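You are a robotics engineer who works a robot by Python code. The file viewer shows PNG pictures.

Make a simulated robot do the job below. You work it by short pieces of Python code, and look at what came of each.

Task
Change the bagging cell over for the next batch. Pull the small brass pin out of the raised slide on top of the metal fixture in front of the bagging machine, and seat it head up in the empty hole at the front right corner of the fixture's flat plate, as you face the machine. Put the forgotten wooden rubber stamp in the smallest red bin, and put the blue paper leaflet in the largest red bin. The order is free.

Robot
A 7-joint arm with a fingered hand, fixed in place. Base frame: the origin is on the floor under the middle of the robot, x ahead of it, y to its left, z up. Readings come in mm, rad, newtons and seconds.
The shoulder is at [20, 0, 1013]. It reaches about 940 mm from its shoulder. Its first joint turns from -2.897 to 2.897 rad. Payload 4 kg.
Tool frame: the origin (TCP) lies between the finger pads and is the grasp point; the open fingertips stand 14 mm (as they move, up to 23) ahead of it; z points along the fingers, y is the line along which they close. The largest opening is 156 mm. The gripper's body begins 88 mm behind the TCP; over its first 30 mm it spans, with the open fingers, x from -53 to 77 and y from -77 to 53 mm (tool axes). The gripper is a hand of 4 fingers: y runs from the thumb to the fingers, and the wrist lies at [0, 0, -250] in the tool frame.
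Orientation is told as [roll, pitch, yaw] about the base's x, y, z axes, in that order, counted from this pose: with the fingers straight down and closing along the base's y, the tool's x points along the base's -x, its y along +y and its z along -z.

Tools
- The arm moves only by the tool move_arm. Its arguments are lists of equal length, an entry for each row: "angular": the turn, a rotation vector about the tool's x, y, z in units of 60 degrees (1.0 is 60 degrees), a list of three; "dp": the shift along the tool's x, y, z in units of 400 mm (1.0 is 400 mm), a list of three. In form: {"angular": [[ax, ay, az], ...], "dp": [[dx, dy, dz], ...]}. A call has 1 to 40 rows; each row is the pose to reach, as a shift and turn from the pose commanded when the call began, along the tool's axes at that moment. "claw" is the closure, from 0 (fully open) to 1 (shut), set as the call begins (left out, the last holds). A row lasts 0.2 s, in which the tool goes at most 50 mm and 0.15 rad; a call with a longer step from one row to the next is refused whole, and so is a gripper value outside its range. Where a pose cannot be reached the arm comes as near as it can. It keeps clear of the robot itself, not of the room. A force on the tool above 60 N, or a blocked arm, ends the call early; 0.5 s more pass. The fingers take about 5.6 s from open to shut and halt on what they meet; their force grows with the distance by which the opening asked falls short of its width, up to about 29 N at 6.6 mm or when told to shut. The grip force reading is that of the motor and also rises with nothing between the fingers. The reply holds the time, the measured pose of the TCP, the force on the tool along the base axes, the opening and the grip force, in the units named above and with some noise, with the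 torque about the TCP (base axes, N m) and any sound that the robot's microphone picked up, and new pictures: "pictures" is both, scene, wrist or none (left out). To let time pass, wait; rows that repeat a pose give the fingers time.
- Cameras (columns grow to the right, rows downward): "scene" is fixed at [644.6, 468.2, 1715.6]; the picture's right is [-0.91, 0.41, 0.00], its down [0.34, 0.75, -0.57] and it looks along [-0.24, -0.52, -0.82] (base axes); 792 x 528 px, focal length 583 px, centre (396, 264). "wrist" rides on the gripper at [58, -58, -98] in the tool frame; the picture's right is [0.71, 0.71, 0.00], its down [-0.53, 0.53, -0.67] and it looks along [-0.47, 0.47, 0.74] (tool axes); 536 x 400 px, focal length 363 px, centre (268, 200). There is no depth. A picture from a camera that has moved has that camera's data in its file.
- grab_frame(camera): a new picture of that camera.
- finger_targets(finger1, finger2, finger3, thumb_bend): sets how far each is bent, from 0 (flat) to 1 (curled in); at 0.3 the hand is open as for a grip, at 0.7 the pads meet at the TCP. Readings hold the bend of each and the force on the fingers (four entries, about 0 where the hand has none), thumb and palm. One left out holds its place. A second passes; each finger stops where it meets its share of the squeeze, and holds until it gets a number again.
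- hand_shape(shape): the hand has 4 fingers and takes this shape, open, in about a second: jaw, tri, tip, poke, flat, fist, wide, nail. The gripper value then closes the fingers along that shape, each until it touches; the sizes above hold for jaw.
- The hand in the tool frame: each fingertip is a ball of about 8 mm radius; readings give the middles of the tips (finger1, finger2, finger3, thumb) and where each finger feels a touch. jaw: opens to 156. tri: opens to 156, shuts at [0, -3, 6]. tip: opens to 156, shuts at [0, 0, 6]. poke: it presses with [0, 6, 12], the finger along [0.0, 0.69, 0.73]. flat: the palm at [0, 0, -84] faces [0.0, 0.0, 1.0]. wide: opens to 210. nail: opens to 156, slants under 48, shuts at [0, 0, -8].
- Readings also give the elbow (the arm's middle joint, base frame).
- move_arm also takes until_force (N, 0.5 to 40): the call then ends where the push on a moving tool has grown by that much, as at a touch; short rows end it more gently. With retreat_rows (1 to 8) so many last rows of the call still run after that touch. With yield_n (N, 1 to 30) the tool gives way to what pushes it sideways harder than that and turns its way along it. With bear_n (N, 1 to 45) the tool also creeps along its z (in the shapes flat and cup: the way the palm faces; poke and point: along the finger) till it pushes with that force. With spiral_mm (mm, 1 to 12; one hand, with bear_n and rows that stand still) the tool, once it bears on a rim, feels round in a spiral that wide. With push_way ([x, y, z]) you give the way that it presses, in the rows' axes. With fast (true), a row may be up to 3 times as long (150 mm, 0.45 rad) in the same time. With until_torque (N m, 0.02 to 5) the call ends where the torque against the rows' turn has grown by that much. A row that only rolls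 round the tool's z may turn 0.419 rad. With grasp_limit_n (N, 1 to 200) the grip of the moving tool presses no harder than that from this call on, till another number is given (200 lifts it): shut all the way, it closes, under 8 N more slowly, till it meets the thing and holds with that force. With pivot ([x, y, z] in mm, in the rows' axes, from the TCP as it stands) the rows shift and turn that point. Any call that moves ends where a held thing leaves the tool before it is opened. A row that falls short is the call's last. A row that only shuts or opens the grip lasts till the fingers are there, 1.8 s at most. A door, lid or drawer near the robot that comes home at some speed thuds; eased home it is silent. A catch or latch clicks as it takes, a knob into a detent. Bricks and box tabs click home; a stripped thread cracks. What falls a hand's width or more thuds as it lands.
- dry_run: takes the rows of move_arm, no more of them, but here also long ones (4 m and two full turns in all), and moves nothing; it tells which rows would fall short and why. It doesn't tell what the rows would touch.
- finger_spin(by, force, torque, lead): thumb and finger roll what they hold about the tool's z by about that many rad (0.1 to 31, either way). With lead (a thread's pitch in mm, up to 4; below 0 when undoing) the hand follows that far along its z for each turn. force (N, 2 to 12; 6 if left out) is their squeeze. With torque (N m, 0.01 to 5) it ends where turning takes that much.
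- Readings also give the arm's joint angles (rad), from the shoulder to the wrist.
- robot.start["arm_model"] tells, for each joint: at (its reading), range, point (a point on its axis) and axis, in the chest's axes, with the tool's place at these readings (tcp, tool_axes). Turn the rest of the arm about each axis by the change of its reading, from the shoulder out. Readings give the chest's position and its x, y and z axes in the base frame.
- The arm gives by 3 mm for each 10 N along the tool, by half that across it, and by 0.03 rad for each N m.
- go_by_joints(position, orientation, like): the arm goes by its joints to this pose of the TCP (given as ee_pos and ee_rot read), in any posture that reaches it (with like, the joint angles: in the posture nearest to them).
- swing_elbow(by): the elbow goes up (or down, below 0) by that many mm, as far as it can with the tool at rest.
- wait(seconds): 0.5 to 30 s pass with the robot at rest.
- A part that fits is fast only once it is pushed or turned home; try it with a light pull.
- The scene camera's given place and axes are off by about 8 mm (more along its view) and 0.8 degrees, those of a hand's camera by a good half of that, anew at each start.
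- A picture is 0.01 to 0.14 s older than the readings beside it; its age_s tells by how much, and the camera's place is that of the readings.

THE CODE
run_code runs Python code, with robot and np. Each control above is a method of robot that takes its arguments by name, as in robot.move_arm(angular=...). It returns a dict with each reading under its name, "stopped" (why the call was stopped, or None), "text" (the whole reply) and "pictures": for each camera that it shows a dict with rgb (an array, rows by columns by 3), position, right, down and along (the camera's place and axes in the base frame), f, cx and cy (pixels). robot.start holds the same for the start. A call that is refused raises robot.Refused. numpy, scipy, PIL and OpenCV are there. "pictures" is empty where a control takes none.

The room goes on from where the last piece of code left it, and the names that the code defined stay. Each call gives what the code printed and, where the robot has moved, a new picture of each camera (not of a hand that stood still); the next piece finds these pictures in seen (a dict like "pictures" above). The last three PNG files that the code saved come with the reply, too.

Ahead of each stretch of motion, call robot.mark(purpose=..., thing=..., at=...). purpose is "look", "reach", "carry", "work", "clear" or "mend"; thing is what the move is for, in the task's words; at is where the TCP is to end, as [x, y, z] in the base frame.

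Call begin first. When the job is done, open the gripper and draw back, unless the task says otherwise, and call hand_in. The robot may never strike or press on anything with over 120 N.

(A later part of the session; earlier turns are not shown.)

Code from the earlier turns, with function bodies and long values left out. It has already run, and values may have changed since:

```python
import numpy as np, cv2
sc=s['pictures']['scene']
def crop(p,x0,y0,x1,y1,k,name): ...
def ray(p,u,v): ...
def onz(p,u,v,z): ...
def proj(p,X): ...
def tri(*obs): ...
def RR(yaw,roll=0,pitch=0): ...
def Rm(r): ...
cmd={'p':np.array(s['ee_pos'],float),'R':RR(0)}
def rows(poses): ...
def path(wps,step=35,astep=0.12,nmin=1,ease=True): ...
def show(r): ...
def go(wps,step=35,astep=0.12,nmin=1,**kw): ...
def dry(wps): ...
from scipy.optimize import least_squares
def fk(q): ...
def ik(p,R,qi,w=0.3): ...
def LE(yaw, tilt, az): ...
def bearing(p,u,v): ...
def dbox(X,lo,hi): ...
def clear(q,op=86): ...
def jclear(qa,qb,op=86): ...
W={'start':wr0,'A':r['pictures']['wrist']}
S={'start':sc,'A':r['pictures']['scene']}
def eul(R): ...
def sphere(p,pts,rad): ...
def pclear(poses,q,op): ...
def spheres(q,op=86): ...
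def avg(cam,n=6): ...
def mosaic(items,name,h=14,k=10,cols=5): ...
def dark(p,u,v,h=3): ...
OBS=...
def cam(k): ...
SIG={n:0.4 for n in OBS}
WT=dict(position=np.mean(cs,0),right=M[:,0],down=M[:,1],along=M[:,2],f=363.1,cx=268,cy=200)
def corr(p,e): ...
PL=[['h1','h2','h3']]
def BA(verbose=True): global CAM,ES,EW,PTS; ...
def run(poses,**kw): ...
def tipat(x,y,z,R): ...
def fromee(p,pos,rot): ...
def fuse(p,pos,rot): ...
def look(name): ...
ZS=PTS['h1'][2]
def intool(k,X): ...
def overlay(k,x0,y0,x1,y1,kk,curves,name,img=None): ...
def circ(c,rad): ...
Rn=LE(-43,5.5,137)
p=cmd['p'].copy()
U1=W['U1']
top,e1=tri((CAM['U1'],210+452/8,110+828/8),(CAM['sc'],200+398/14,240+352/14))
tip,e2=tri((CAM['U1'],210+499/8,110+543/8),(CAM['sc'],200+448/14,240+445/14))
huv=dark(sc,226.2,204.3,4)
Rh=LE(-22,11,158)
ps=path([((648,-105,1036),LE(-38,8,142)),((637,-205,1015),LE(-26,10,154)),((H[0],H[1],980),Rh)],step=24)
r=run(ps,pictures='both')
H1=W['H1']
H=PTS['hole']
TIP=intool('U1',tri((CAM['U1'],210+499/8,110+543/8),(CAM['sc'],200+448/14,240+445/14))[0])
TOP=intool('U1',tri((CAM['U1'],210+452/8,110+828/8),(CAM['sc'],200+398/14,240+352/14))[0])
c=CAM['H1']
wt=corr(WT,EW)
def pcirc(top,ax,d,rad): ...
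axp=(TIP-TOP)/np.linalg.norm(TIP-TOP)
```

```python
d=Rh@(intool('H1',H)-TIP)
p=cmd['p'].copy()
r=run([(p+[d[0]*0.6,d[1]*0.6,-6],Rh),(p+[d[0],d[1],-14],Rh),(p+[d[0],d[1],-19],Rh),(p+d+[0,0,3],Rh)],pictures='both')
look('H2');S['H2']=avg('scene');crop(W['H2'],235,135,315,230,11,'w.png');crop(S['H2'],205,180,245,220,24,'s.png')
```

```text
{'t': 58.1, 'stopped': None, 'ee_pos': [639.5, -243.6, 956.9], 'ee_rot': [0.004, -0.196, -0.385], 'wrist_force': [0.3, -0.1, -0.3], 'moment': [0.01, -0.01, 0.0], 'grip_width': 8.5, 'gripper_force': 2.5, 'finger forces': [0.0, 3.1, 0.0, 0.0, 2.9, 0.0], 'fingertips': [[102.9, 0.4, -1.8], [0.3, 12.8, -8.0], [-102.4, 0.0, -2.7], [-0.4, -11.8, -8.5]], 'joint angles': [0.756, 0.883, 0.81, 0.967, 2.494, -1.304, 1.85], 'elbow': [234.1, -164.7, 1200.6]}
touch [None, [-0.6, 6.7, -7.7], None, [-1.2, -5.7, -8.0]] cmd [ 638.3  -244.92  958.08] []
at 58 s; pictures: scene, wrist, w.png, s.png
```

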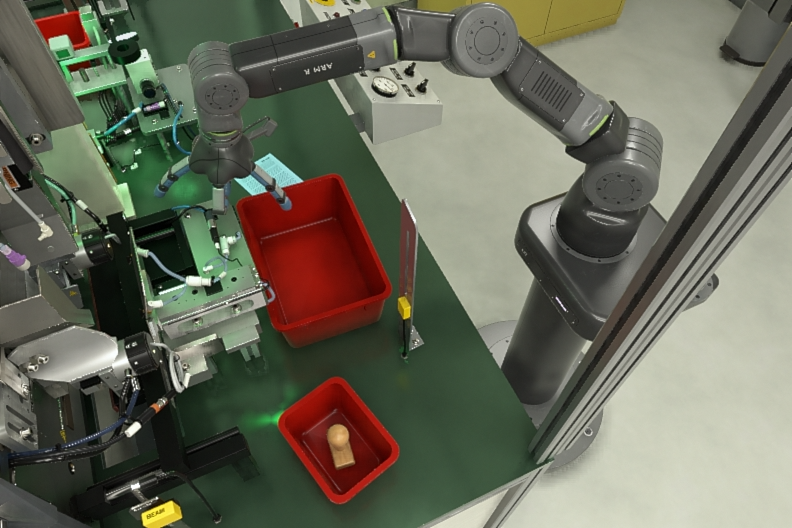

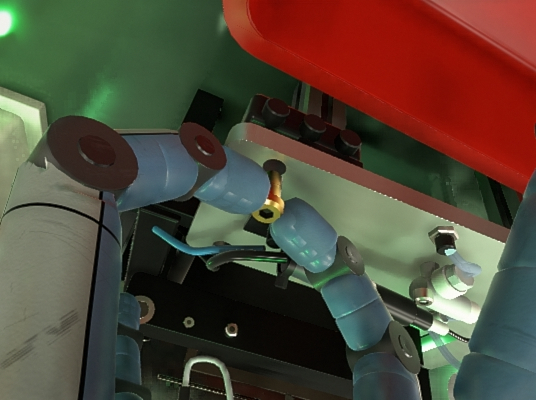

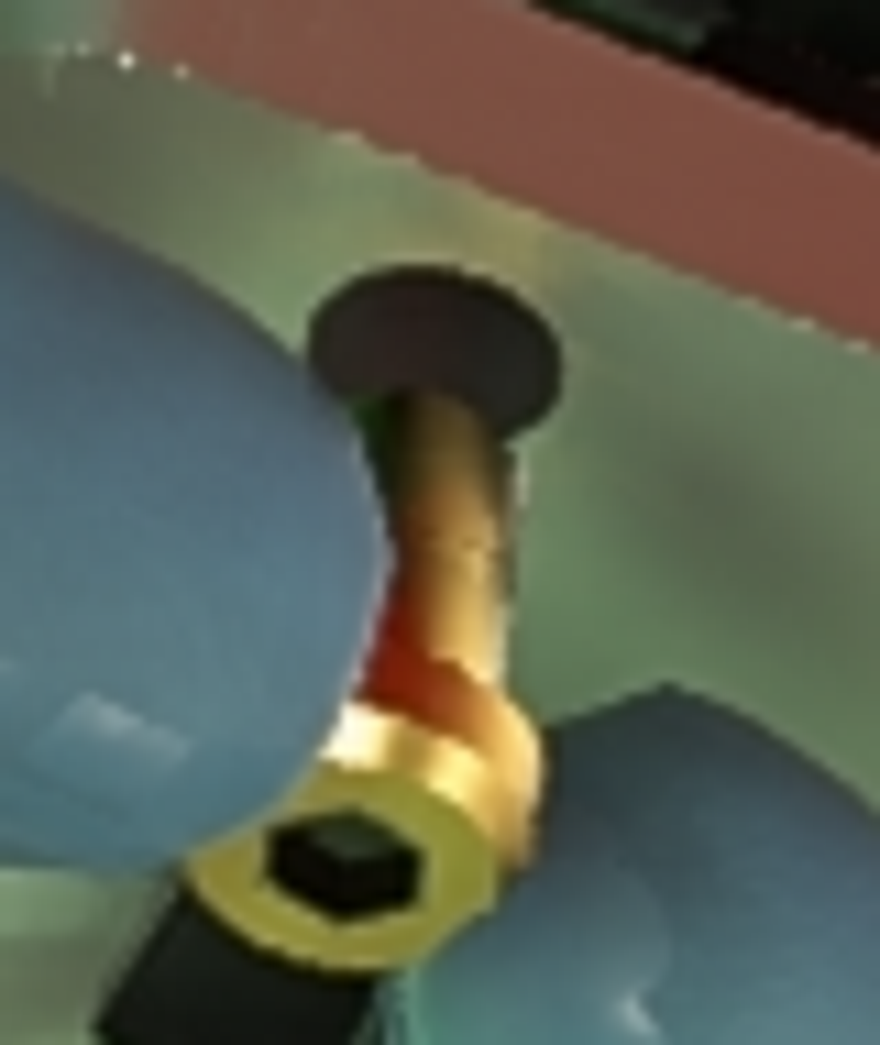

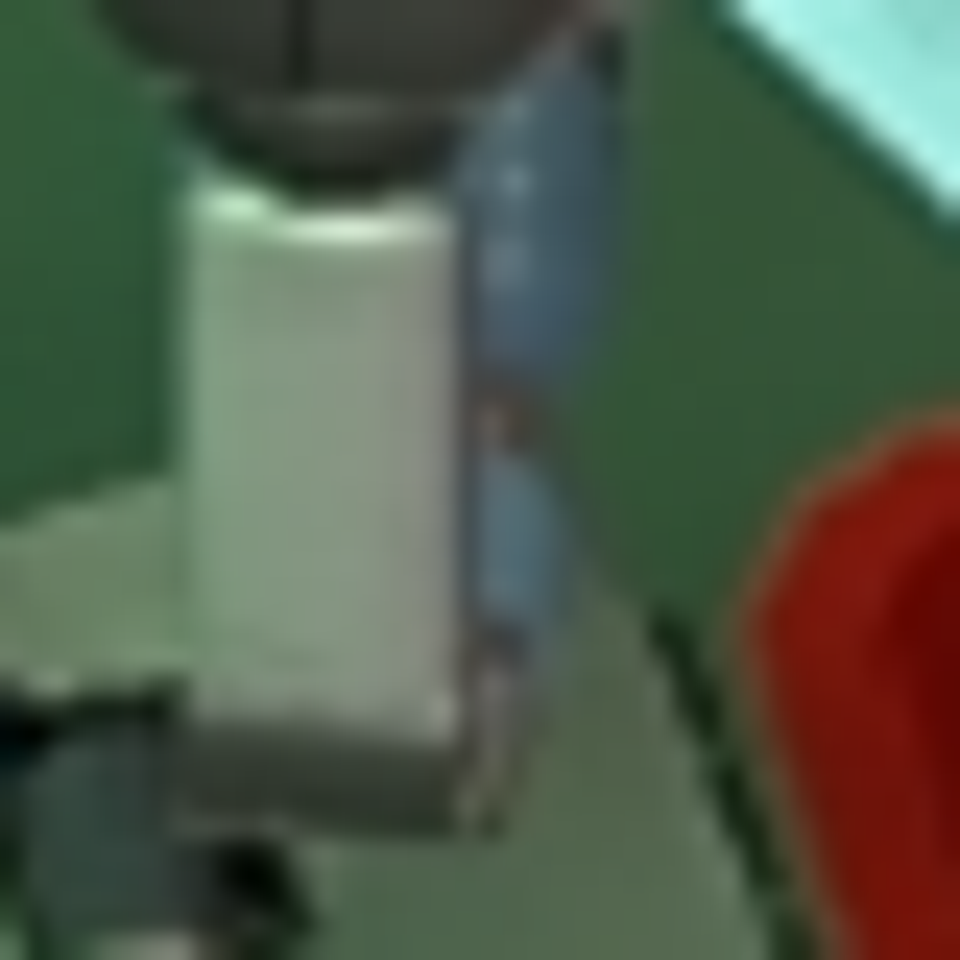

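```python
OBS['hole']['H2']=(235+436/11,135+358/11);OBS['vscrew']['H2']=(421.5,296)
SIG['vscrew']=2.5
BA(False);H=PTS['hole'];print(H)
wt=corr(WT,EW)
def fitpin(img_top,tip_pts,side_pts):
    def f(x):
        top=x[:3];a=np.array([x[3],x[4],1]);a/=np.linalg.norm(a);L,rs=x[5:7];res=list((proj(wt,top)-img_top)/0.3)
        C=np.array([proj(wt,X) for X in pcirc(top,a,L,rs)]).astype(np.float32)
        for u in tip_pts:
            o,dd=ray(wt,*u);X=o+dd*((top+a*L-o)@a)/(dd@a);res.append((np.linalg.norm(X-top-a*L)-rs)/0.15)
        for u in side_pts:
            o,dd=ray(wt,*u);n=np.cross(dd,a);res.append((abs((top-o)@n)/np.linalg.norm(n)-rs)/0.15)
        return res+list((top-TOP)/0.5)+list((top+a*L-TIP)/0.7)+[(rs-3.7)/0.2,x[4]/0.03]
    return least_squares(f,np.r_[TOP,0.17,0,16.3,3.7]).x
cv=lambda L:[(240+u/15,160+v/15) for u,v in L]
x=fitpin((240+398/15,160+803/15),cv([(410,168),(470,148),(540,160),(600,195),(640,250)]),cv([(645,300),(632,420),(620,530)]))
a=np.array([x[3],x[4],1]);a/=np.linalg.norm(a);TIP2=x[:3]+a*x[5];print(x,TIP2,Rh@a)
print('hole-tip world',Rh@(intool('H2',H)-TIP2),Rh@(intool('H2',H)-TIP))
overlay('H2',250,150,300,200,18,[circ(H,4.25)],'w.png')
```

```text
cost 28.60645943970743 ES [-4.22  1.43  7.25 -8.39  3.49 -3.97] EW [  0.52  -1.43   1.84   0.18 -13.07  -1.98] [0.46 0.72 1.71 2.81 3.32 2.54] [ 0.48 -0.13  0.58]
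[ 639.31 -244.29  945.45]
[-1.17 -0.34 -9.97  0.17  0.   16.7   3.79] [ 1.65 -0.32  6.49] [ 0.02 -0.01 -1.  ]
hole-tip world [-0.02 -0.09 -5.15] [ 0.09  0.06 -5.35]
at 58 s; pictures: w.png
```

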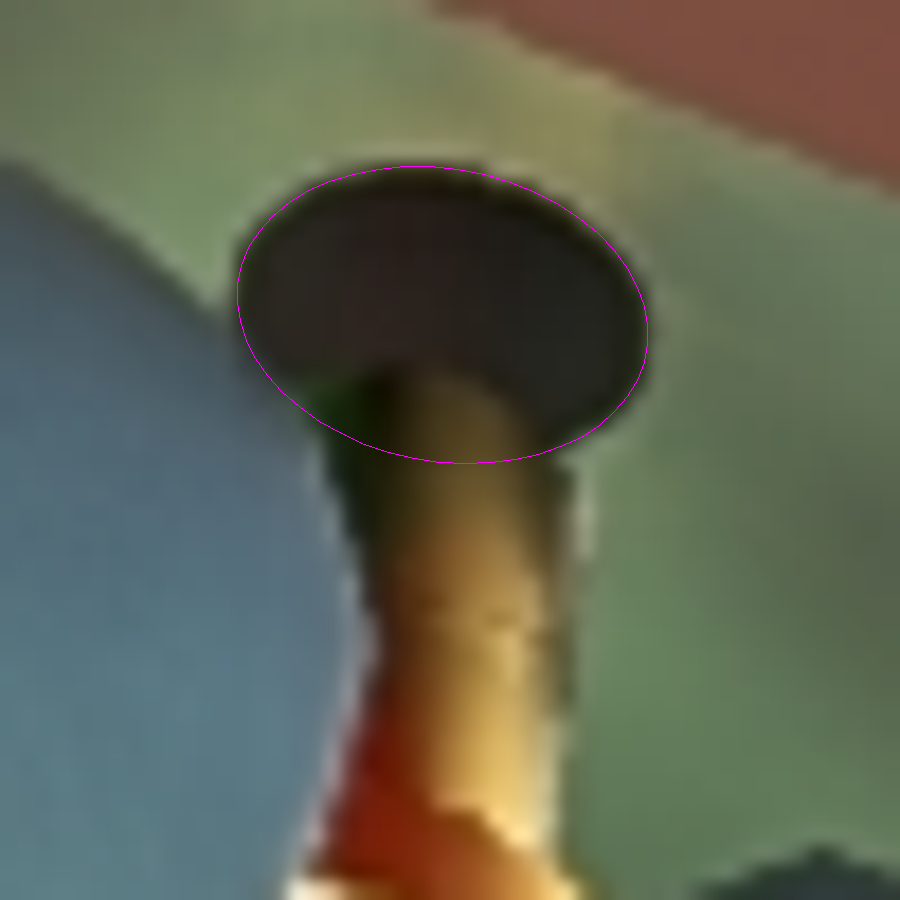

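```python
robot.mark(purpose='work',thing='small brass pin',at=[cmd['p'][0],cmd['p'][1],946])
p=cmd['p'].copy();pH2=p.copy()
r=run([(p-[0,0,d],Rh) for d in (1.5,3,4,4.8,5.6,6.4,7.2,8)],until_force=2,pictures='wrist')
look('H3');crop(W['H3'],235,135,315,230,11,'w.png')
```

```text
{'t': 59.8, 'stopped': "stopped in row 6: the force on the tool changed by as much as was asked; the commanded pose now lies on the row's line, as far along as the tool got", 'ee_pos': [639.8, -244.8, 953.4], 'ee_rot': [0.004, -0.196, -0.385], 'wrist_force': [-0.9, 0.2, 1.3], 'moment': [-0.02, -0.03, -0.01], 'grip_width': 9.1, 'gripper_force': 2.8, 'finger forces': [0.0, 3.4, 0.1, 0.1, 3.3, 0.0], 'fingertips': [[102.9, 0.4, -1.8], [0.3, 12.8, -8.0], [-102.4, 0.0, -2.7], [-0.4, -11.8, -8.5]], 'joint angles': [0.759, 0.885, 0.81, 0.976, 2.494, -1.293, 1.852], 'elbow': [233.8, -165.7, 1199.0]}
touch [None, [-1.1, 5.5, -8.8], None, [-0.8, -6.0, -8.6]] cmd [ 638.3  -244.92  953.41] []
at 60 s; pictures: scene, wrist, w.png
```

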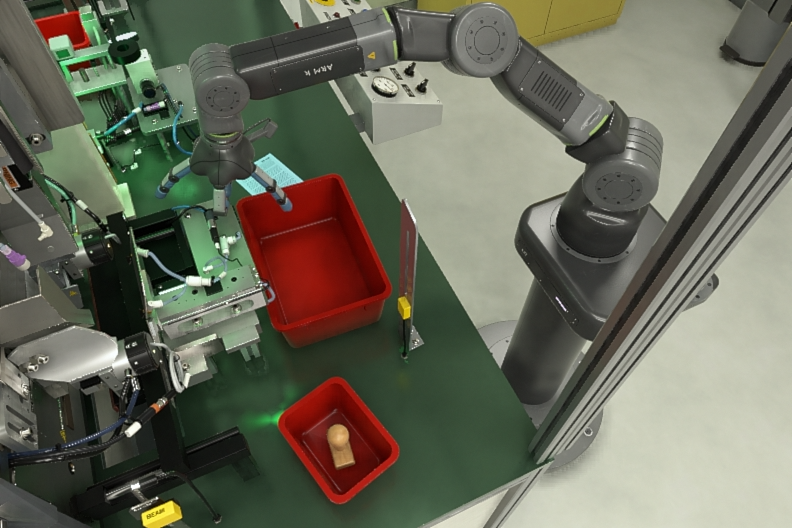

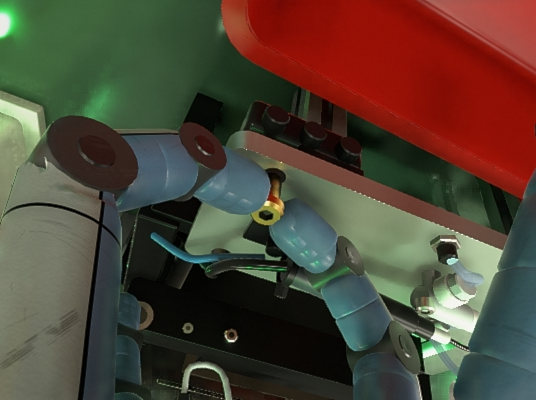

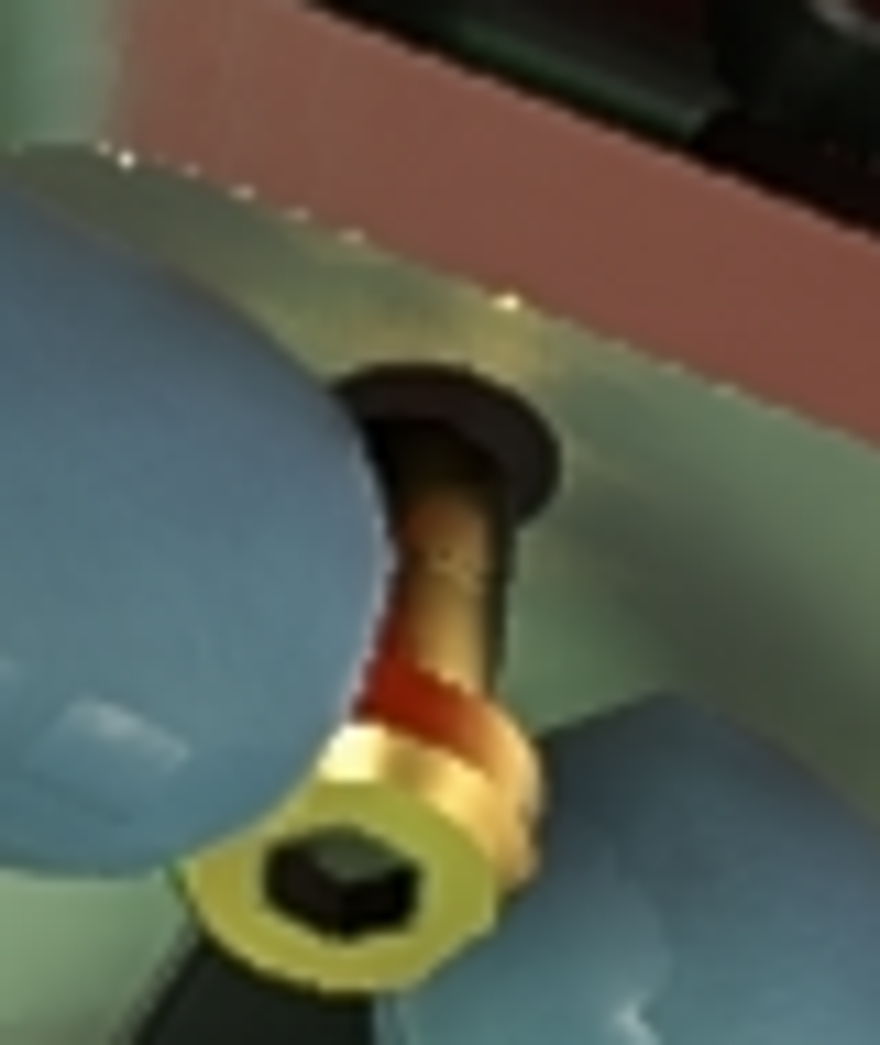

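```python
c=corr(W['H3'],EW)
d=onz(c,235+434/11,135+456/11,H[2])-onz(c,235+411/11,135+491/11,H[2]);print(d)
p=cmd['p'].copy()
r=run([(p+[0,0,1.2]+d*0.3,Rh),(p+[0,0,1.2]+d,Rh)]+[(p+d-[0,0,z],Rh) for z in (-0.4,0.4,1.2,2,2.8,3.6)],until_force=2,pictures='wrist')
look('H4');crop(W['H4'],235,135,315,230,11,'w.png')
```

```text
[-1.96  0.02  0.  ]
{'t': 61.8, 'stopped': None, 'ee_pos': [638.0, -245.3, 949.0], 'ee_rot': [0.002, -0.197, -0.386], 'wrist_force': [0.1, 0.3, 0.1], 'moment': [-0.01, -0.01, 0.03], 'grip_width': 8.5, 'gripper_force': 3.1, 'finger forces': [0.1, 3.0, 0.1, 0.0, 3.0, 0.0], 'fingertips': [[102.9, 0.4, -1.8], [0.3, 12.8, -8.0], [-102.4, 0.0, -2.7], [-0.4, -11.8, -8.5]], 'joint angles': [0.766, 0.883, 0.808, 0.995, 2.492, -1.279, 1.855], 'elbow': [229.3, -166.6, 1200.6]}
touch [None, [-0.4, 6.2, -7.3], None, [-1.4, -6.2, -8.1]] cmd [ 636.34 -244.9   949.81] []
at 62 s; pictures: scene, wrist, w.png
```

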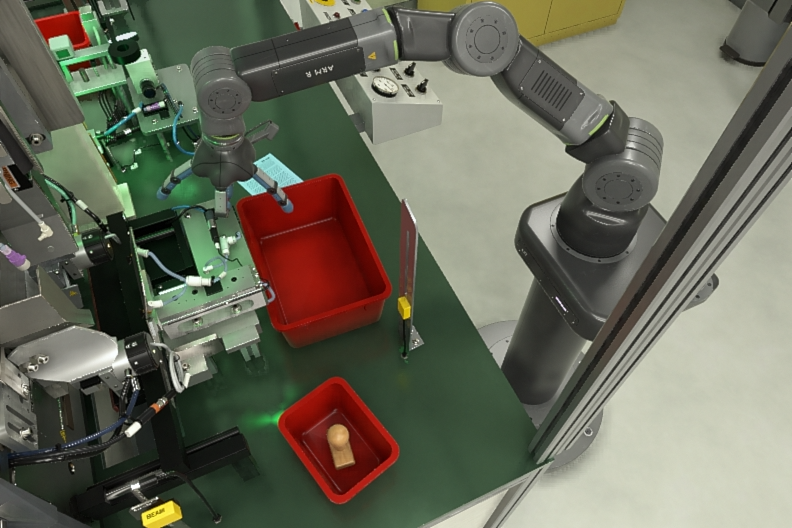

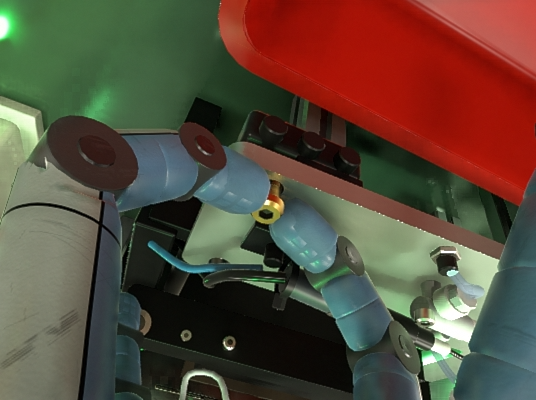

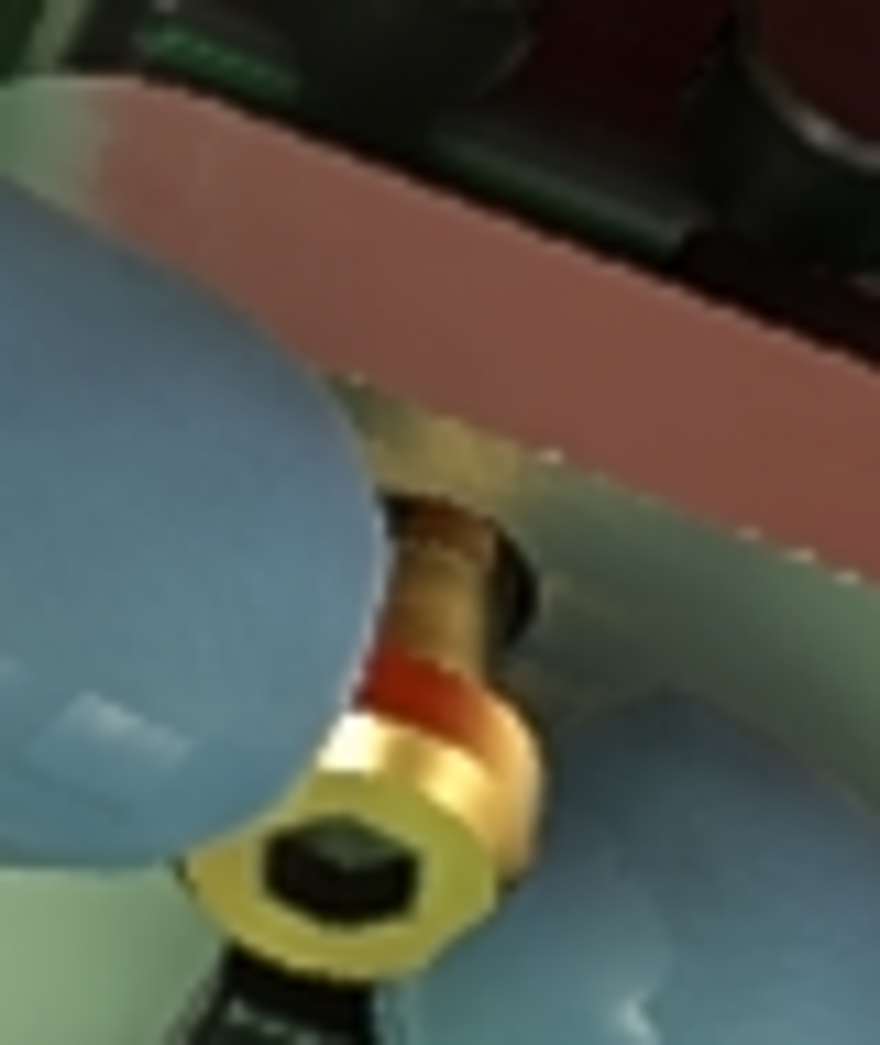

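```python
p=cmd['p'].copy()
r=run([(p+[0,0.3,-z],Rh) for z in np.arange(1,9,0.9)],until_force=2.5,pictures='wrist')
look('H5');crop(W['H5'],235,135,315,230,11,'w.png')
if r['ee_pos'][2]<948.5:
    robot.mark(purpose='clear',thing='small brass pin',at=(cmd['p']+[0,0,25]).tolist())
    r=run([(cmd['p'].copy(),Rh)],claw=0.88,pictures='wrist')
    look('H6');crop(W['H6'],235,135,315,230,11,'w2.png')
```

```text
{'t': 63.8, 'stopped': "stopped in row 8: the force on the tool changed by as much as was asked; the commanded pose now lies on the row's line, as far along as the tool got", 'ee_pos': [637.0, -244.4, 944.6], 'ee_rot': [0.004, -0.195, -0.386], 'wrist_force': [0.3, -1.3, 1.0], 'moment': [-0.01, 0.03, 0.02], 'grip_width': 8.7, 'gripper_force': 3.4, 'finger forces': [0.0, 3.4, 0.0, 0.1, 3.6, 0.0], 'fingertips': [[102.9, 0.4, -1.8], [0.3, 12.8, -8.0], [-102.4, 0.0, -2.7], [-0.4, -11.8, -8.5]], 'joint angles': [0.77, 0.881, 0.808, 1.007, 2.492, -1.271, 1.859], 'elbow': [229.0, -166.1, 1199.4]}
touch [None, [-0.2, 5.8, -7.3], None, [-0.6, -6.3, -7.0]] cmd [ 636.34 -244.6   944.6 ] []
{'t': 64.8, 'stopped': None, 'ee_pos': [638.7, -245.5, 945.1], 'ee_rot': [0.004, -0.195, -0.386], 'wrist_force': [0.4, 1.2, 0.4], 'moment': [0.0, -0.05, 0.01], 'grip_width': 18.2, 'gripper_force': 0.1, 'finger forces': [0.0, 0.4, 0.0, 0.0, 0.0, 0.0], 'fingertips': [[102.7, -0.3, -2.5], [-0.1, 15.4, -7.6], [-101.8, 0.1, -2.4], [0.2, -17.3, -7.9]], 'joint angles': [0.766, 0.885, 0.808, 1.0, 2.492, -1.272, 1.857], 'elbow': [230.9, -167.5, 1200.1]}
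touch None cmd [ 636.34 -244.6   944.6 ] []
at 65 s; pictures: scene, wrist, w.png, w2.png
```

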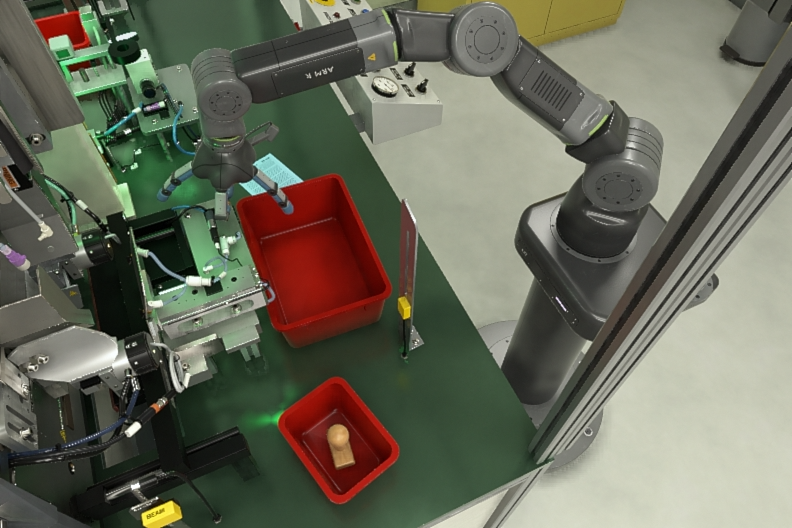

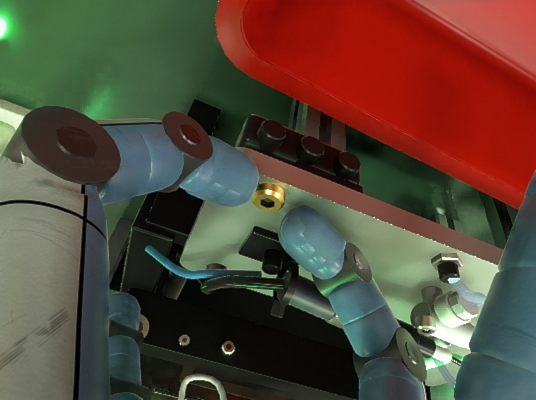

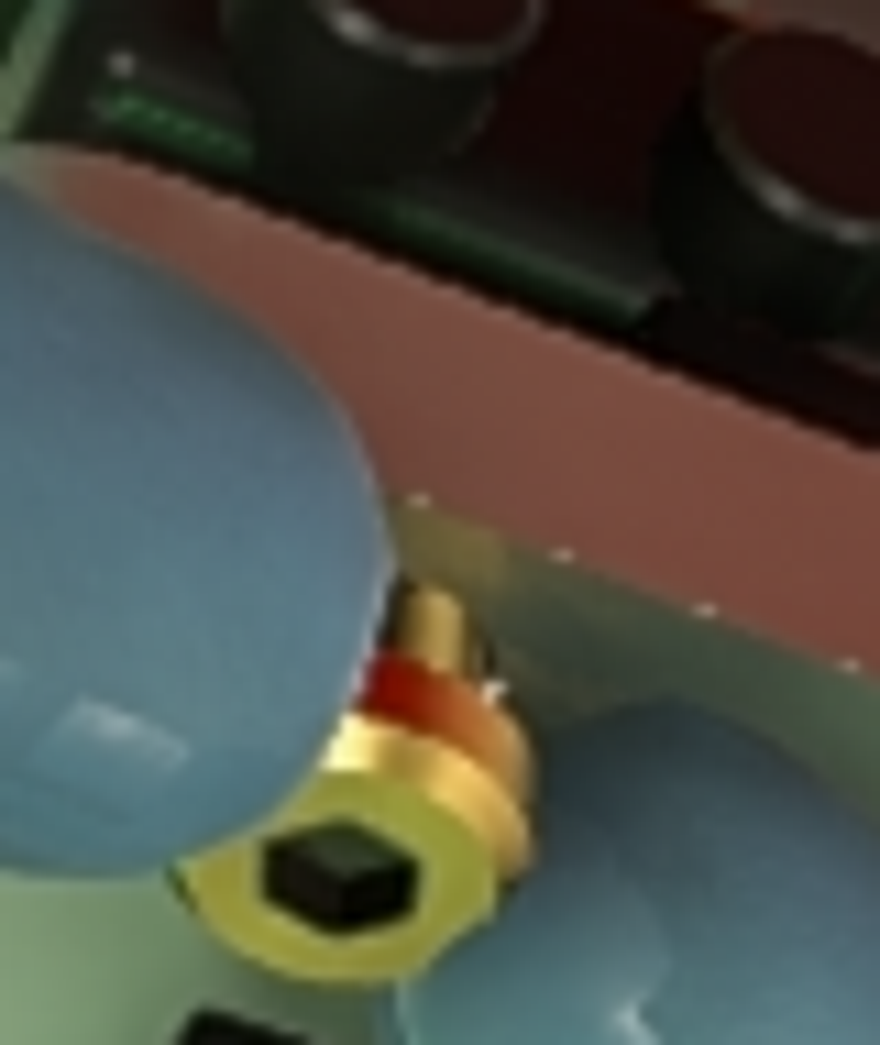

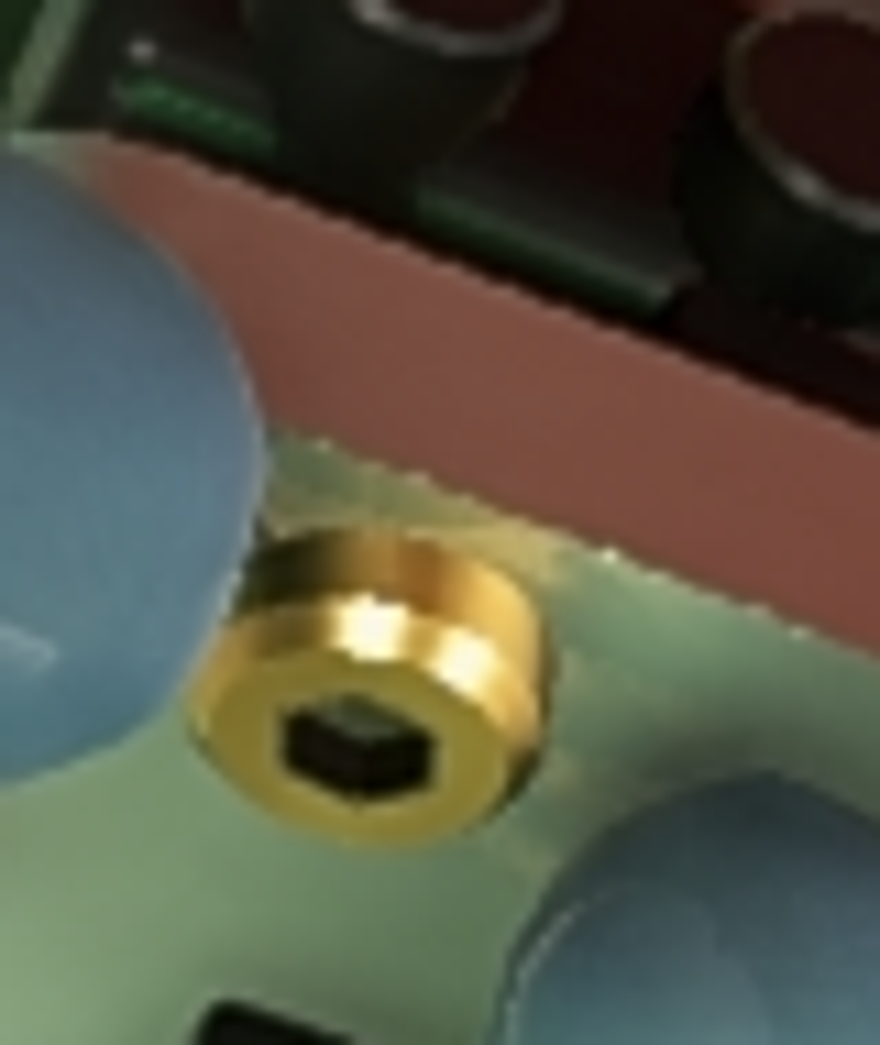

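```python
scc=CAM['sc'];ZT=800
L1,L2,L3,L4=[onz(scc,220+u/10,140+v/10,ZT) for u,v in ((119,369),(498,128),(838,412),(326,558))]
print(L1,L2,L3,L4,np.linalg.norm(L1-L2),'grommet',onz(scc,220,191,ZT))
e=(L3-L2)/np.linalg.norm(L3-L2);print(np.degrees(np.arctan2(e[1],e[0])));LC=(L1+L2)/2+e*72;print(LC)
print('big rim',[onz(scc,u,v,907) for u,v in ((233.5,199),(340,171.5),(394.5,295),(277,335))])
print('far bin',[onz(scc,u,v,z) for z in (875,907) for u,v in ((34,20),(79,10),(91,44),(73,49))])
Rl=RR(20)
p=cmd['p'].copy()
robot.mark(purpose='clear',thing='small brass pin',at=(p+[0,0,24]).tolist())
r=run([(p+[0,0,z],Rh) for z in (4,13,24)],pictures='wrist');W['H7']=r['pictures']['wrist']
ps=path([((600,-312,972),LE(-2,7,160)),((LC[0],LC[1],905),Rl)],step=32)
print(pclear(ps,np.array(r['joint angles']),20),robot.dry_run(**rows(ps))['text'])
robot.mark(purpose='reach',thing='blue paper leaflet',at=[LC[0],LC[1],814])
r=run(ps,claw=0.55,pictures='both')
look('L1');crop(W['H7'],190,80,360,260,5,'w.png')
```

```text
[ 607.43 -448.52  800.  ] [ 513.34 -484.09  800.  ] [ 473.49 -375.15  800.  ] [ 582.76 -379.89  800.  ] 100.58153542260979 grommet [ 640.39 -420.08  800.  ]
110.0958319731439
[ 535.65 -398.69  800.  ]
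big rim [array([ 623.94, -287.27,  907.  ]), array([ 424.03, -271.85,  907.  ]), array([442.53,  16.9 , 907.  ]), array([637.08,   8.39, 907.  ])]
far bin [array([  909.97, -1071.64,   875.  ]), array([  805.1 , -1071.11,   875.  ]), array([ 797.89, -917.28,  875.  ]), array([ 838.54, -914.57,  875.  ]), array([  899.89, -1012.72,   907.  ]), array([  799.04, -1012.2 ,   907.  ]), array([ 792.11, -864.28,  907.  ]), array([ 831.2 , -861.68,  907.  ])]
{'t': 66.1, 'stopped': None, 'ee_pos': [638.1, -245.2, 969.9], 'ee_rot': [0.004, -0.195, -0.386], 'wrist_force': [-0.3, 0.5, 0.3], 'moment': [-0.01, 0.01, 0.01], 'grip_width': 19.1, 'gripper_force': 0.1, 'finger forces': [0.1, 0.0, 0.1, 0.0, 0.0, 0.0], 'fingertips': [[113.6, 0.2, -11.0], [0.3, 17.4, -8.5], [-113.0, 0.5, -9.7], [0.2, -17.3, -7.9]], 'joint angles': [0.757, 0.869, 0.815, 0.955, 2.501, -1.326, 1.843], 'elbow': [231.2, -163.0, 1203.5]}
touch None cmd [ 636.34 -244.6   968.6 ] []
(array([399.12, 193.69, 245.38]), np.float64(0.00012810867145131736), array([ 0.97,  1.07,  0.86,  0.78,  2.42, -1.51,  0.81])) every row is in reach
fingertips at the last pose, as now bent (base frame): [[430.0, -438.0, 917.0], [531.0, -383.0, 914.0], [643.0, -360.0, 916.0], [543.0, -415.0, 914.0]]
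{'t': 68.6, 'stopped': None, 'ee_pos': [537.8, -397.6, 905.9], 'ee_rot': [0.002, -0.004, 0.349], 'wrist_force': [-0.1, 0.4, 0.2], 'moment': [0.03, 0.02, 0.0], 'grip_width': 69.7, 'gripper_force': 0.0, 'finger forces': [0.1, 0.0, 0.0, 0.1, 0.0, 0.0], 'fingertips': [[113.6, 0.2, -11.0], [0.0, 43.5, 5.5], [-113.0, 0.5, -9.7], [0.1, -43.3, 5.2]], 'joint angles': [0.97, 1.073, 0.862, 0.768, 2.414, -1.515, 0.808], 'elbow': [211.5, -228.8, 1146.8]}
touch None cmd [ 535.65 -398.69  905.  ] []
at 69 s; pictures: scene, wrist, w.png
```

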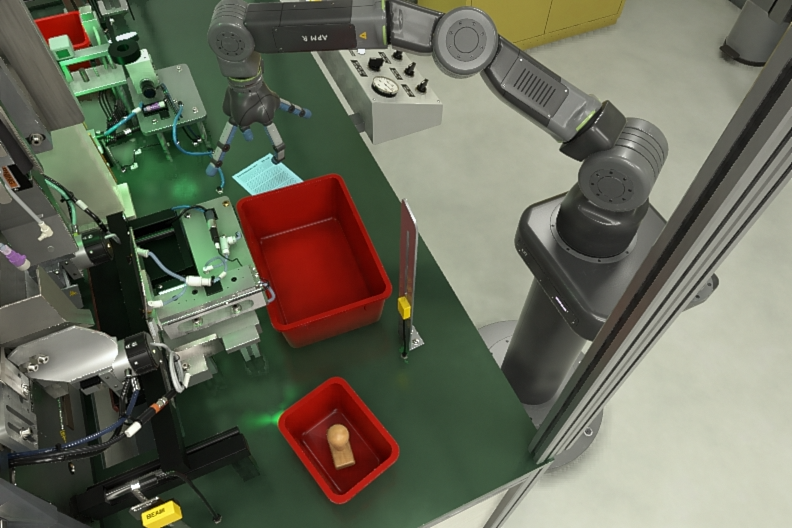

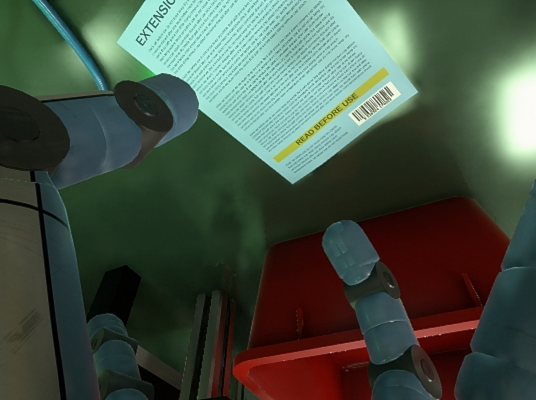

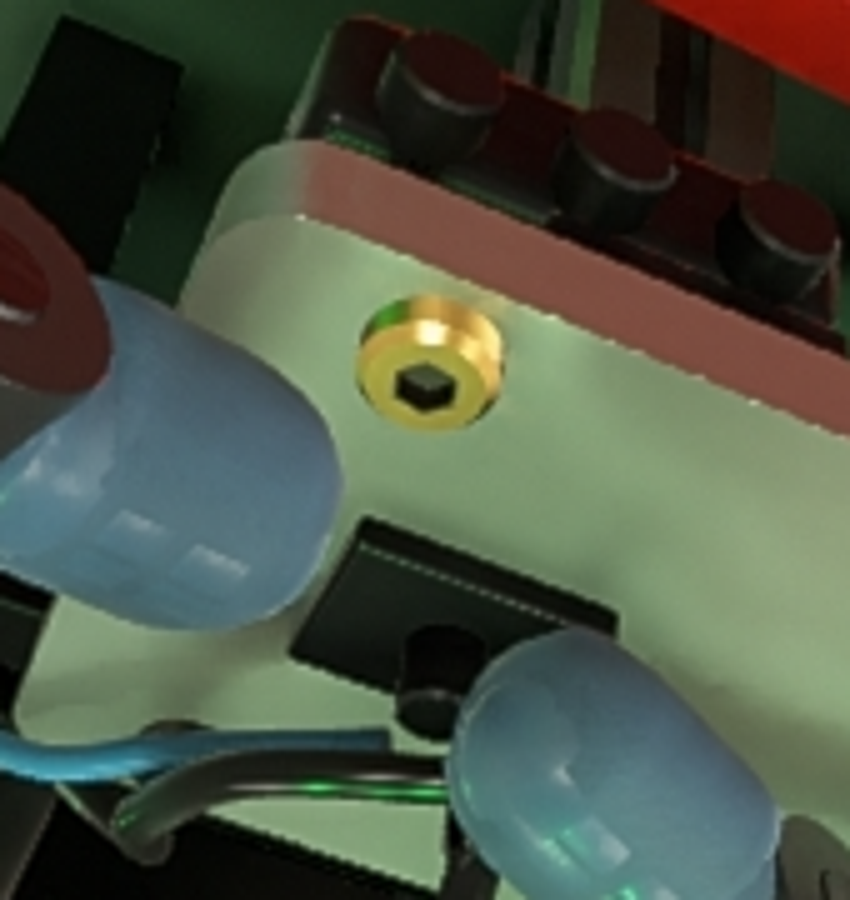

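```python
cl=corr(W['L1'],EW)
print(tri((cl,117,42.3),(scc,231.9,176.9)))
Q=[onz(cl,*u,ZT) for u in ((117,42.3),(292.5,184),(417.5,92))];print(Q,np.linalg.norm(Q[0]-Q[1]),np.linalg.norm(Q[1]-Q[2]),(Q[0]+Q[2])/2)
print('rim',[onz(cl,*u,907) for u in ((245,365),(350,342),(478,322))],'base',[onz(cl,*u,ZT) for u in ((275,245),(465,197))])
crop(W['L1'],100,0,430,200,4,'w.png')
crop(W['L1'],260,110,400,200,9,'w2.png')
for z in (800,):print(onz(scc,72,71,z),onz(scc,90,67,z))
```

```text
(array([ 606.84, -447.14,  800.77]), [0.8, 0.8])
[array([ 606.45, -446.76,  800.  ]), array([ 559.01, -315.73,  800.  ]), array([ 465.55, -349.55,  800.  ])] 139.35302366197445 99.3963945231335 [ 536.   -398.16  800.  ]
rim [array([ 608.12, -282.04,  907.  ]), array([ 542.98, -284.42,  907.  ]), array([ 479.28, -278.8 ,  907.  ])] base [array([ 598.16, -260.48,  800.  ]), array([ 448.8 , -251.22,  800.  ])]
[ 869.11 -948.9   800.  ] [ 826.96 -947.02  800.  ]
at 69 s; pictures: w.png, w2.png
```

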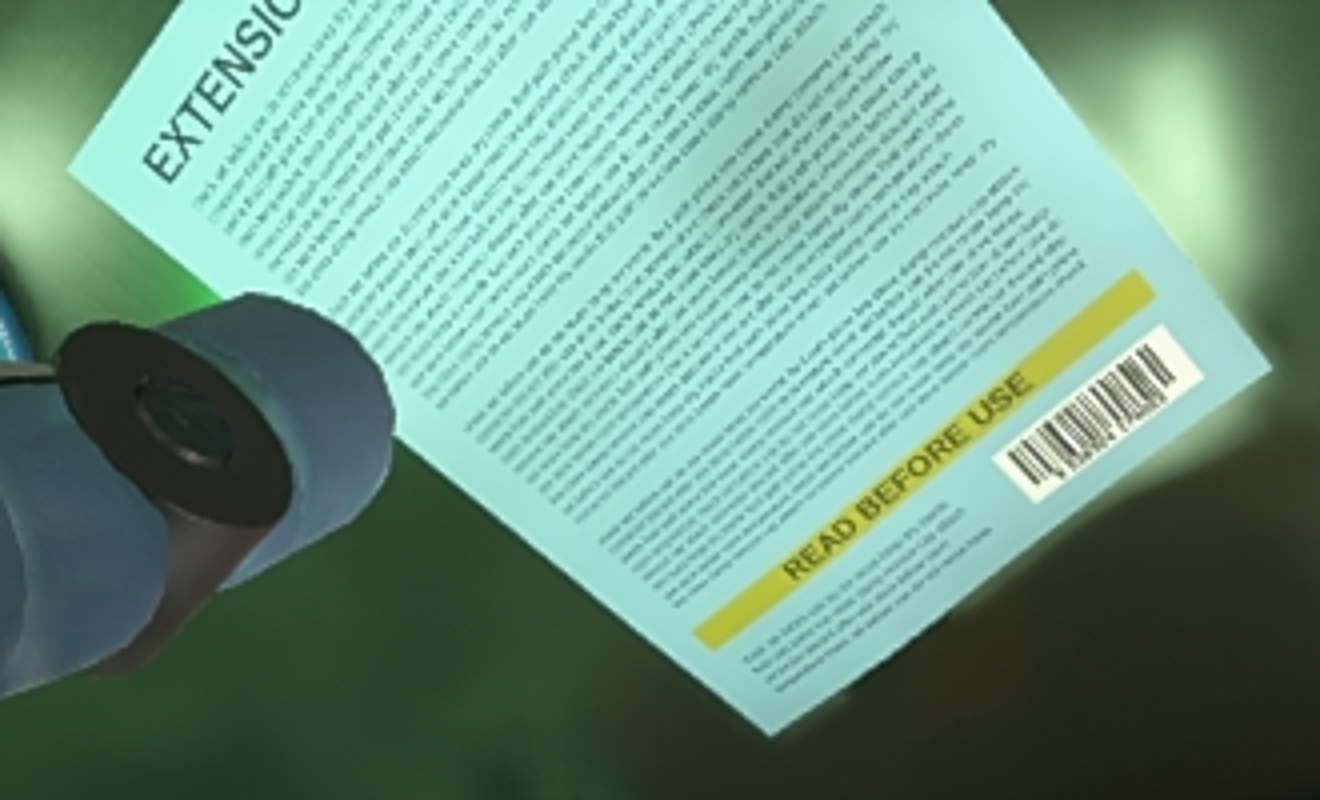

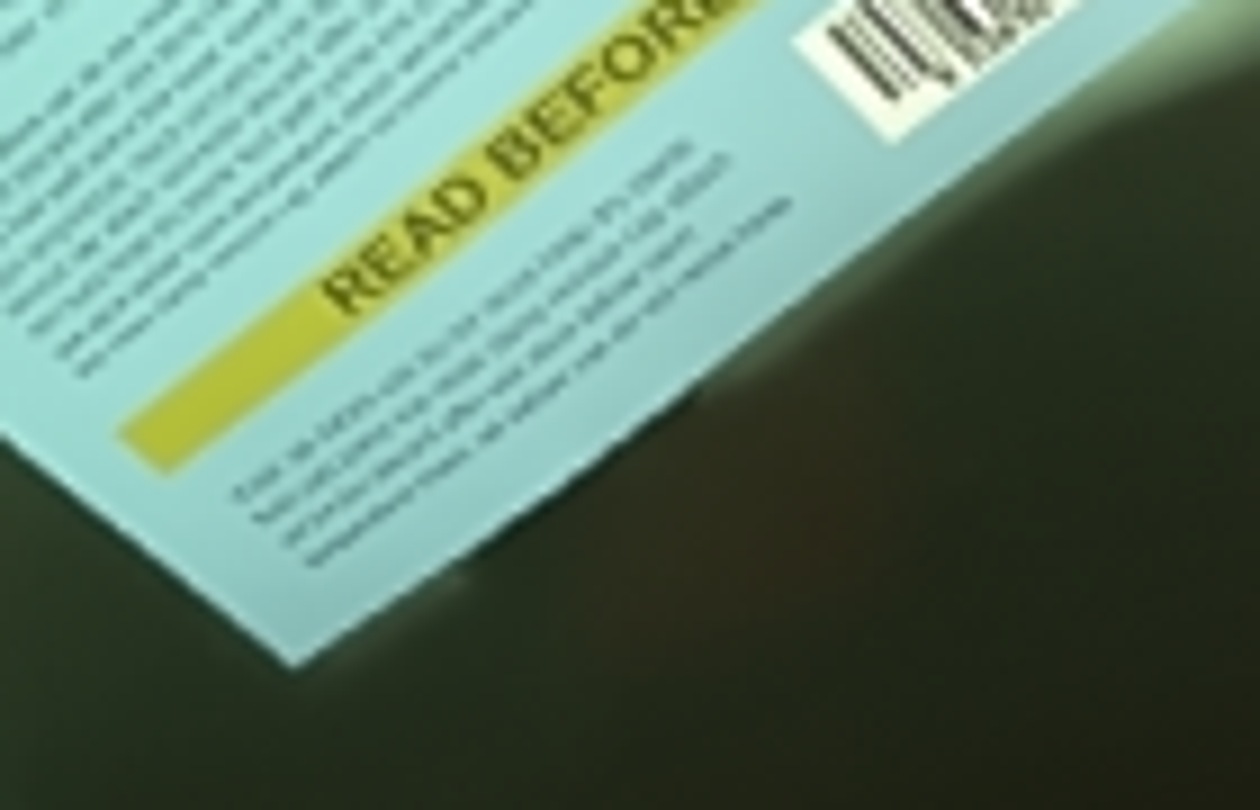

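```python
r=robot.hand_shape(shape='tip')
r=go([((535,-399,823),Rl)],nmin=11,claw=0.52,grasp_limit_n=200)
p=cmd['p'].copy()
r=run([(p-[0,0,z],Rl) for z in np.arange(2,17,1.5)],until_force=4,pictures='both')
look('L2')
```

```text
{'t': 72.5, 'stopped': None, 'ee_pos': [534.7, -398.9, 824.4], 'ee_rot': [0.002, -0.004, 0.349], 'wrist_force': [-0.3, -0.6, 0.4], 'moment': [0.03, -0.01, 0.05], 'grip_width': 74.7, 'gripper_force': 0.0, 'finger forces': [0.0, 0.0, 0.0, 0.0, 0.1, 0.0], 'fingertips': [[113.6, 0.2, -11.0], [-0.2, 44.6, 6.9], [-113.0, 0.5, -9.7], [0.1, -44.9, 6.1]], 'joint angles': [1.005, 1.141, 0.836, 0.894, 2.382, -1.353, 0.848], 'elbow': [206.2, -242.8, 1125.8]}
touch None cmd [ 535. -399.  823.] []
{'t': 74.7, 'stopped': "stopped in row 9: the force on the tool changed by as much as was asked; the commanded pose now lies on the row's line, as far along as the tool got", 'ee_pos': [536.6, -399.8, 814.9], 'ee_rot': [0.004, -0.004, 0.349], 'wrist_force': [0.3, 0.8, 1.8], 'moment': [0.07, 0.01, -0.02], 'grip_width': 74.8, 'gripper_force': 0.1, 'finger forces': [0.0, 0.0, 0.0, 0.1, 0.1, 0.1], 'fingertips': [[115.0, 0.4, -11.0], [-0.2, 44.6, 6.9], [-113.0, 0.5, -9.7], [0.1, -44.9, 6.1]], 'joint angles': [1.002, 1.155, 0.833, 0.89, 2.379, -1.344, 0.848], 'elbow': [210.1, -242.5, 1123.2]}
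touch None cmd [ 535.  -399.   814.9] []
at 75 s; pictures: scene, wrist
```

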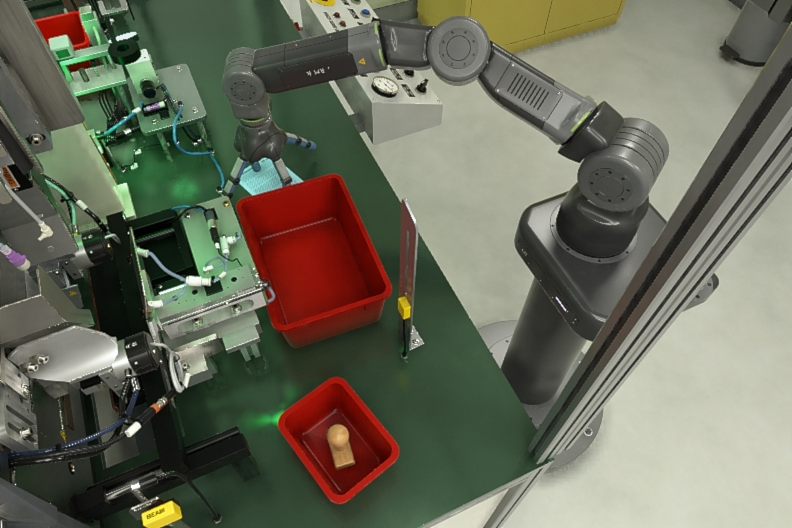

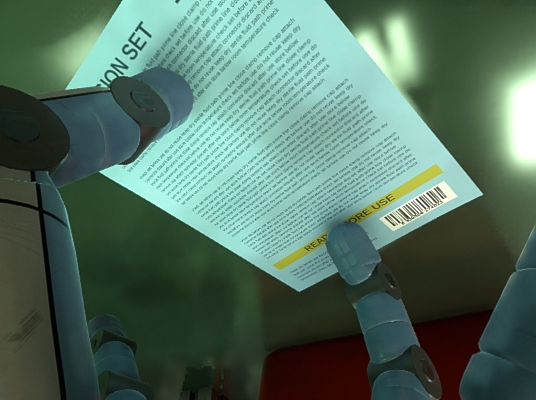

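```python
robot.mark(purpose='work',thing='blue paper leaflet',at=cmd['p'].tolist())
r=run([(cmd['p'].copy(),Rl)]*3,bear_n=6)
r=run([(cmd['p'].copy(),Rl)]*14,claw=1.0,bear_n=6,grasp_limit_n=15,pictures='both')
```

```text
{'t': 75.8, 'stopped': None, 'ee_pos': [536.8, -399.7, 814.8], 'ee_rot': [0.008, -0.004, 0.348], 'wrist_force': [0.9, -0.5, 6.1], 'moment': [0.24, 0.1, -0.02], 'grip_width': 74.4, 'gripper_force': 0.0, 'finger forces': [0.0, 0.2, 0.1, 0.1, 0.1, 0.1], 'fingertips': [[115.0, 0.4, -11.0], [-0.2, 44.6, 6.9], [-113.0, 0.5, -9.7], [0.1, -44.9, 6.1]], 'joint angles': [1.0, 1.159, 0.833, 0.883, 2.381, -1.349, 0.846], 'elbow': [208.5, -244.8, 1121.6]}
touch None cmd [ 536.8 -399.7  814.8] []
{'t': 81.9, 'stopped': None, 'ee_pos': [535.7, -398.5, 816.1], 'ee_rot': [-0.002, -0.002, 0.349], 'wrist_force': [-0.2, 1.6, 5.4], 'moment': [0.01, -0.01, 0.04], 'grip_width': 0.1, 'gripper_force': 14.9, 'finger forces': [0.2, 0.0, 0.0, 0.0, 0.1, 0.1], 'fingertips': [[90.2, -0.6, 4.3], [0.5, 11.2, 7.6], [-89.7, -0.1, 4.4], [0.1, -3.3, 6.2]], 'joint angles': [1.0, 1.154, 0.829, 0.89, 2.375, -1.344, 0.852], 'elbow': [208.0, -244.5, 1123.0]}
touch None cmd [ 535.7 -398.5  816.1] []
at 82 s; pictures: scene, wrist
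```

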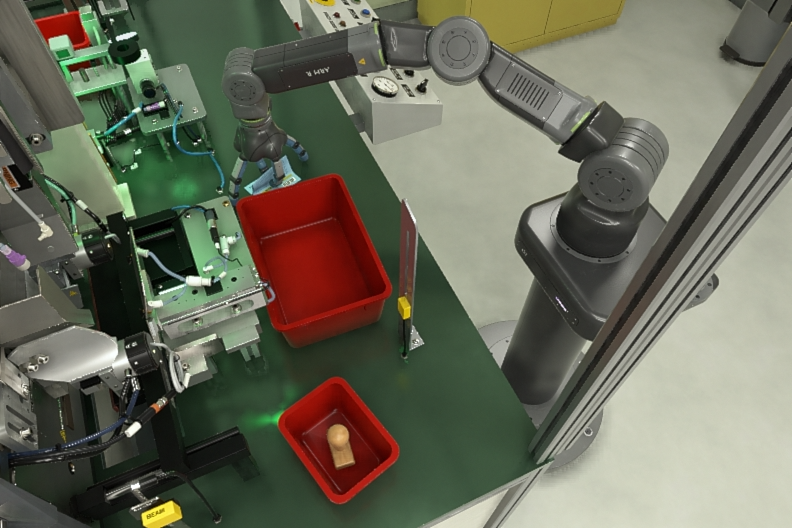

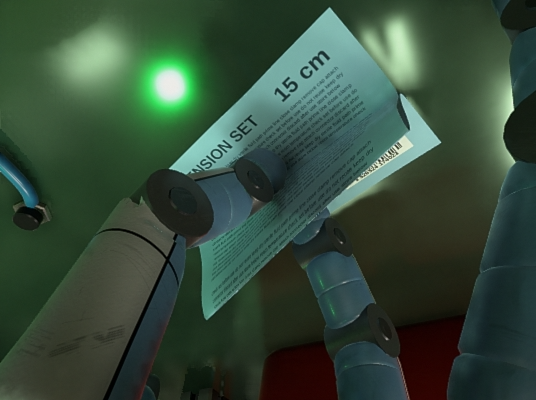

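```python
print('floor',[onz(scc,u,v,803) for u,v in ((260.5,239),(336,217.5),(287,324),(372,297))])
print('inner rim',[onz(scc,u,v,907) for u,v in ((240.5,203),(336,178),(386,291),(281,326))])
Rb=RR(80)
p=cmd['p'].copy()
robot.mark(purpose='carry',thing='blue paper leaflet',at=[529,-134,845])
ps=path([(p+[0,0,40],Rl),((528,-380,945),RR(28)),((526,-280,985),RR(52)),((529,-134,950),Rb)],step=36)
c=pclear(ps,np.array(r['joint angles']),10);print(c)
if c[1]<1:
    r=run(ps,pictures='both');look('L3')
```

```text
floor [array([ 600.69, -263.74,  803.  ]), array([ 447.81, -253.88,  803.  ]), array([613.08, -64.22, 803.  ]), array([454.98, -53.94, 803.  ])]
inner rim [array([ 615.03, -272.92,  907.  ]), array([ 436.78, -259.54,  907.  ]), array([451.95,   4.35, 907.  ]), array([626.6 ,  -4.07, 907.  ])]
(array([408.74, 126.25, 204.16]), np.float64(0.00010473700251897666), array([ 1.04,  0.75,  1.2 ,  1.49,  2.44, -1.38,  0.38]))
{'t': 85.4, 'stopped': None, 'ee_pos': [529.7, -133.5, 947.1], 'ee_rot': [-0.006, -0.001, 1.397], 'wrist_force': [-0.1, -0.9, -0.5], 'moment': [0.02, 0.0, -0.02], 'grip_width': 0.1, 'gripper_force': 15.0, 'finger forces': [0.0, 0.0, 0.0, 0.0, 0.0, 0.0], 'fingertips': [[90.2, -0.6, 4.3], [3.2, 10.7, 8.0], [-89.7, -0.1, 4.4], [0.9, -2.0, 5.9]], 'joint angles': [1.035, 0.745, 1.183, 1.499, 2.447, -1.36, 0.37], 'elbow': [167.8, -182.7, 1242.3]}
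touch None cmd [ 529. -134.  950.] []
at 86 s; pictures: scene, wrist
```

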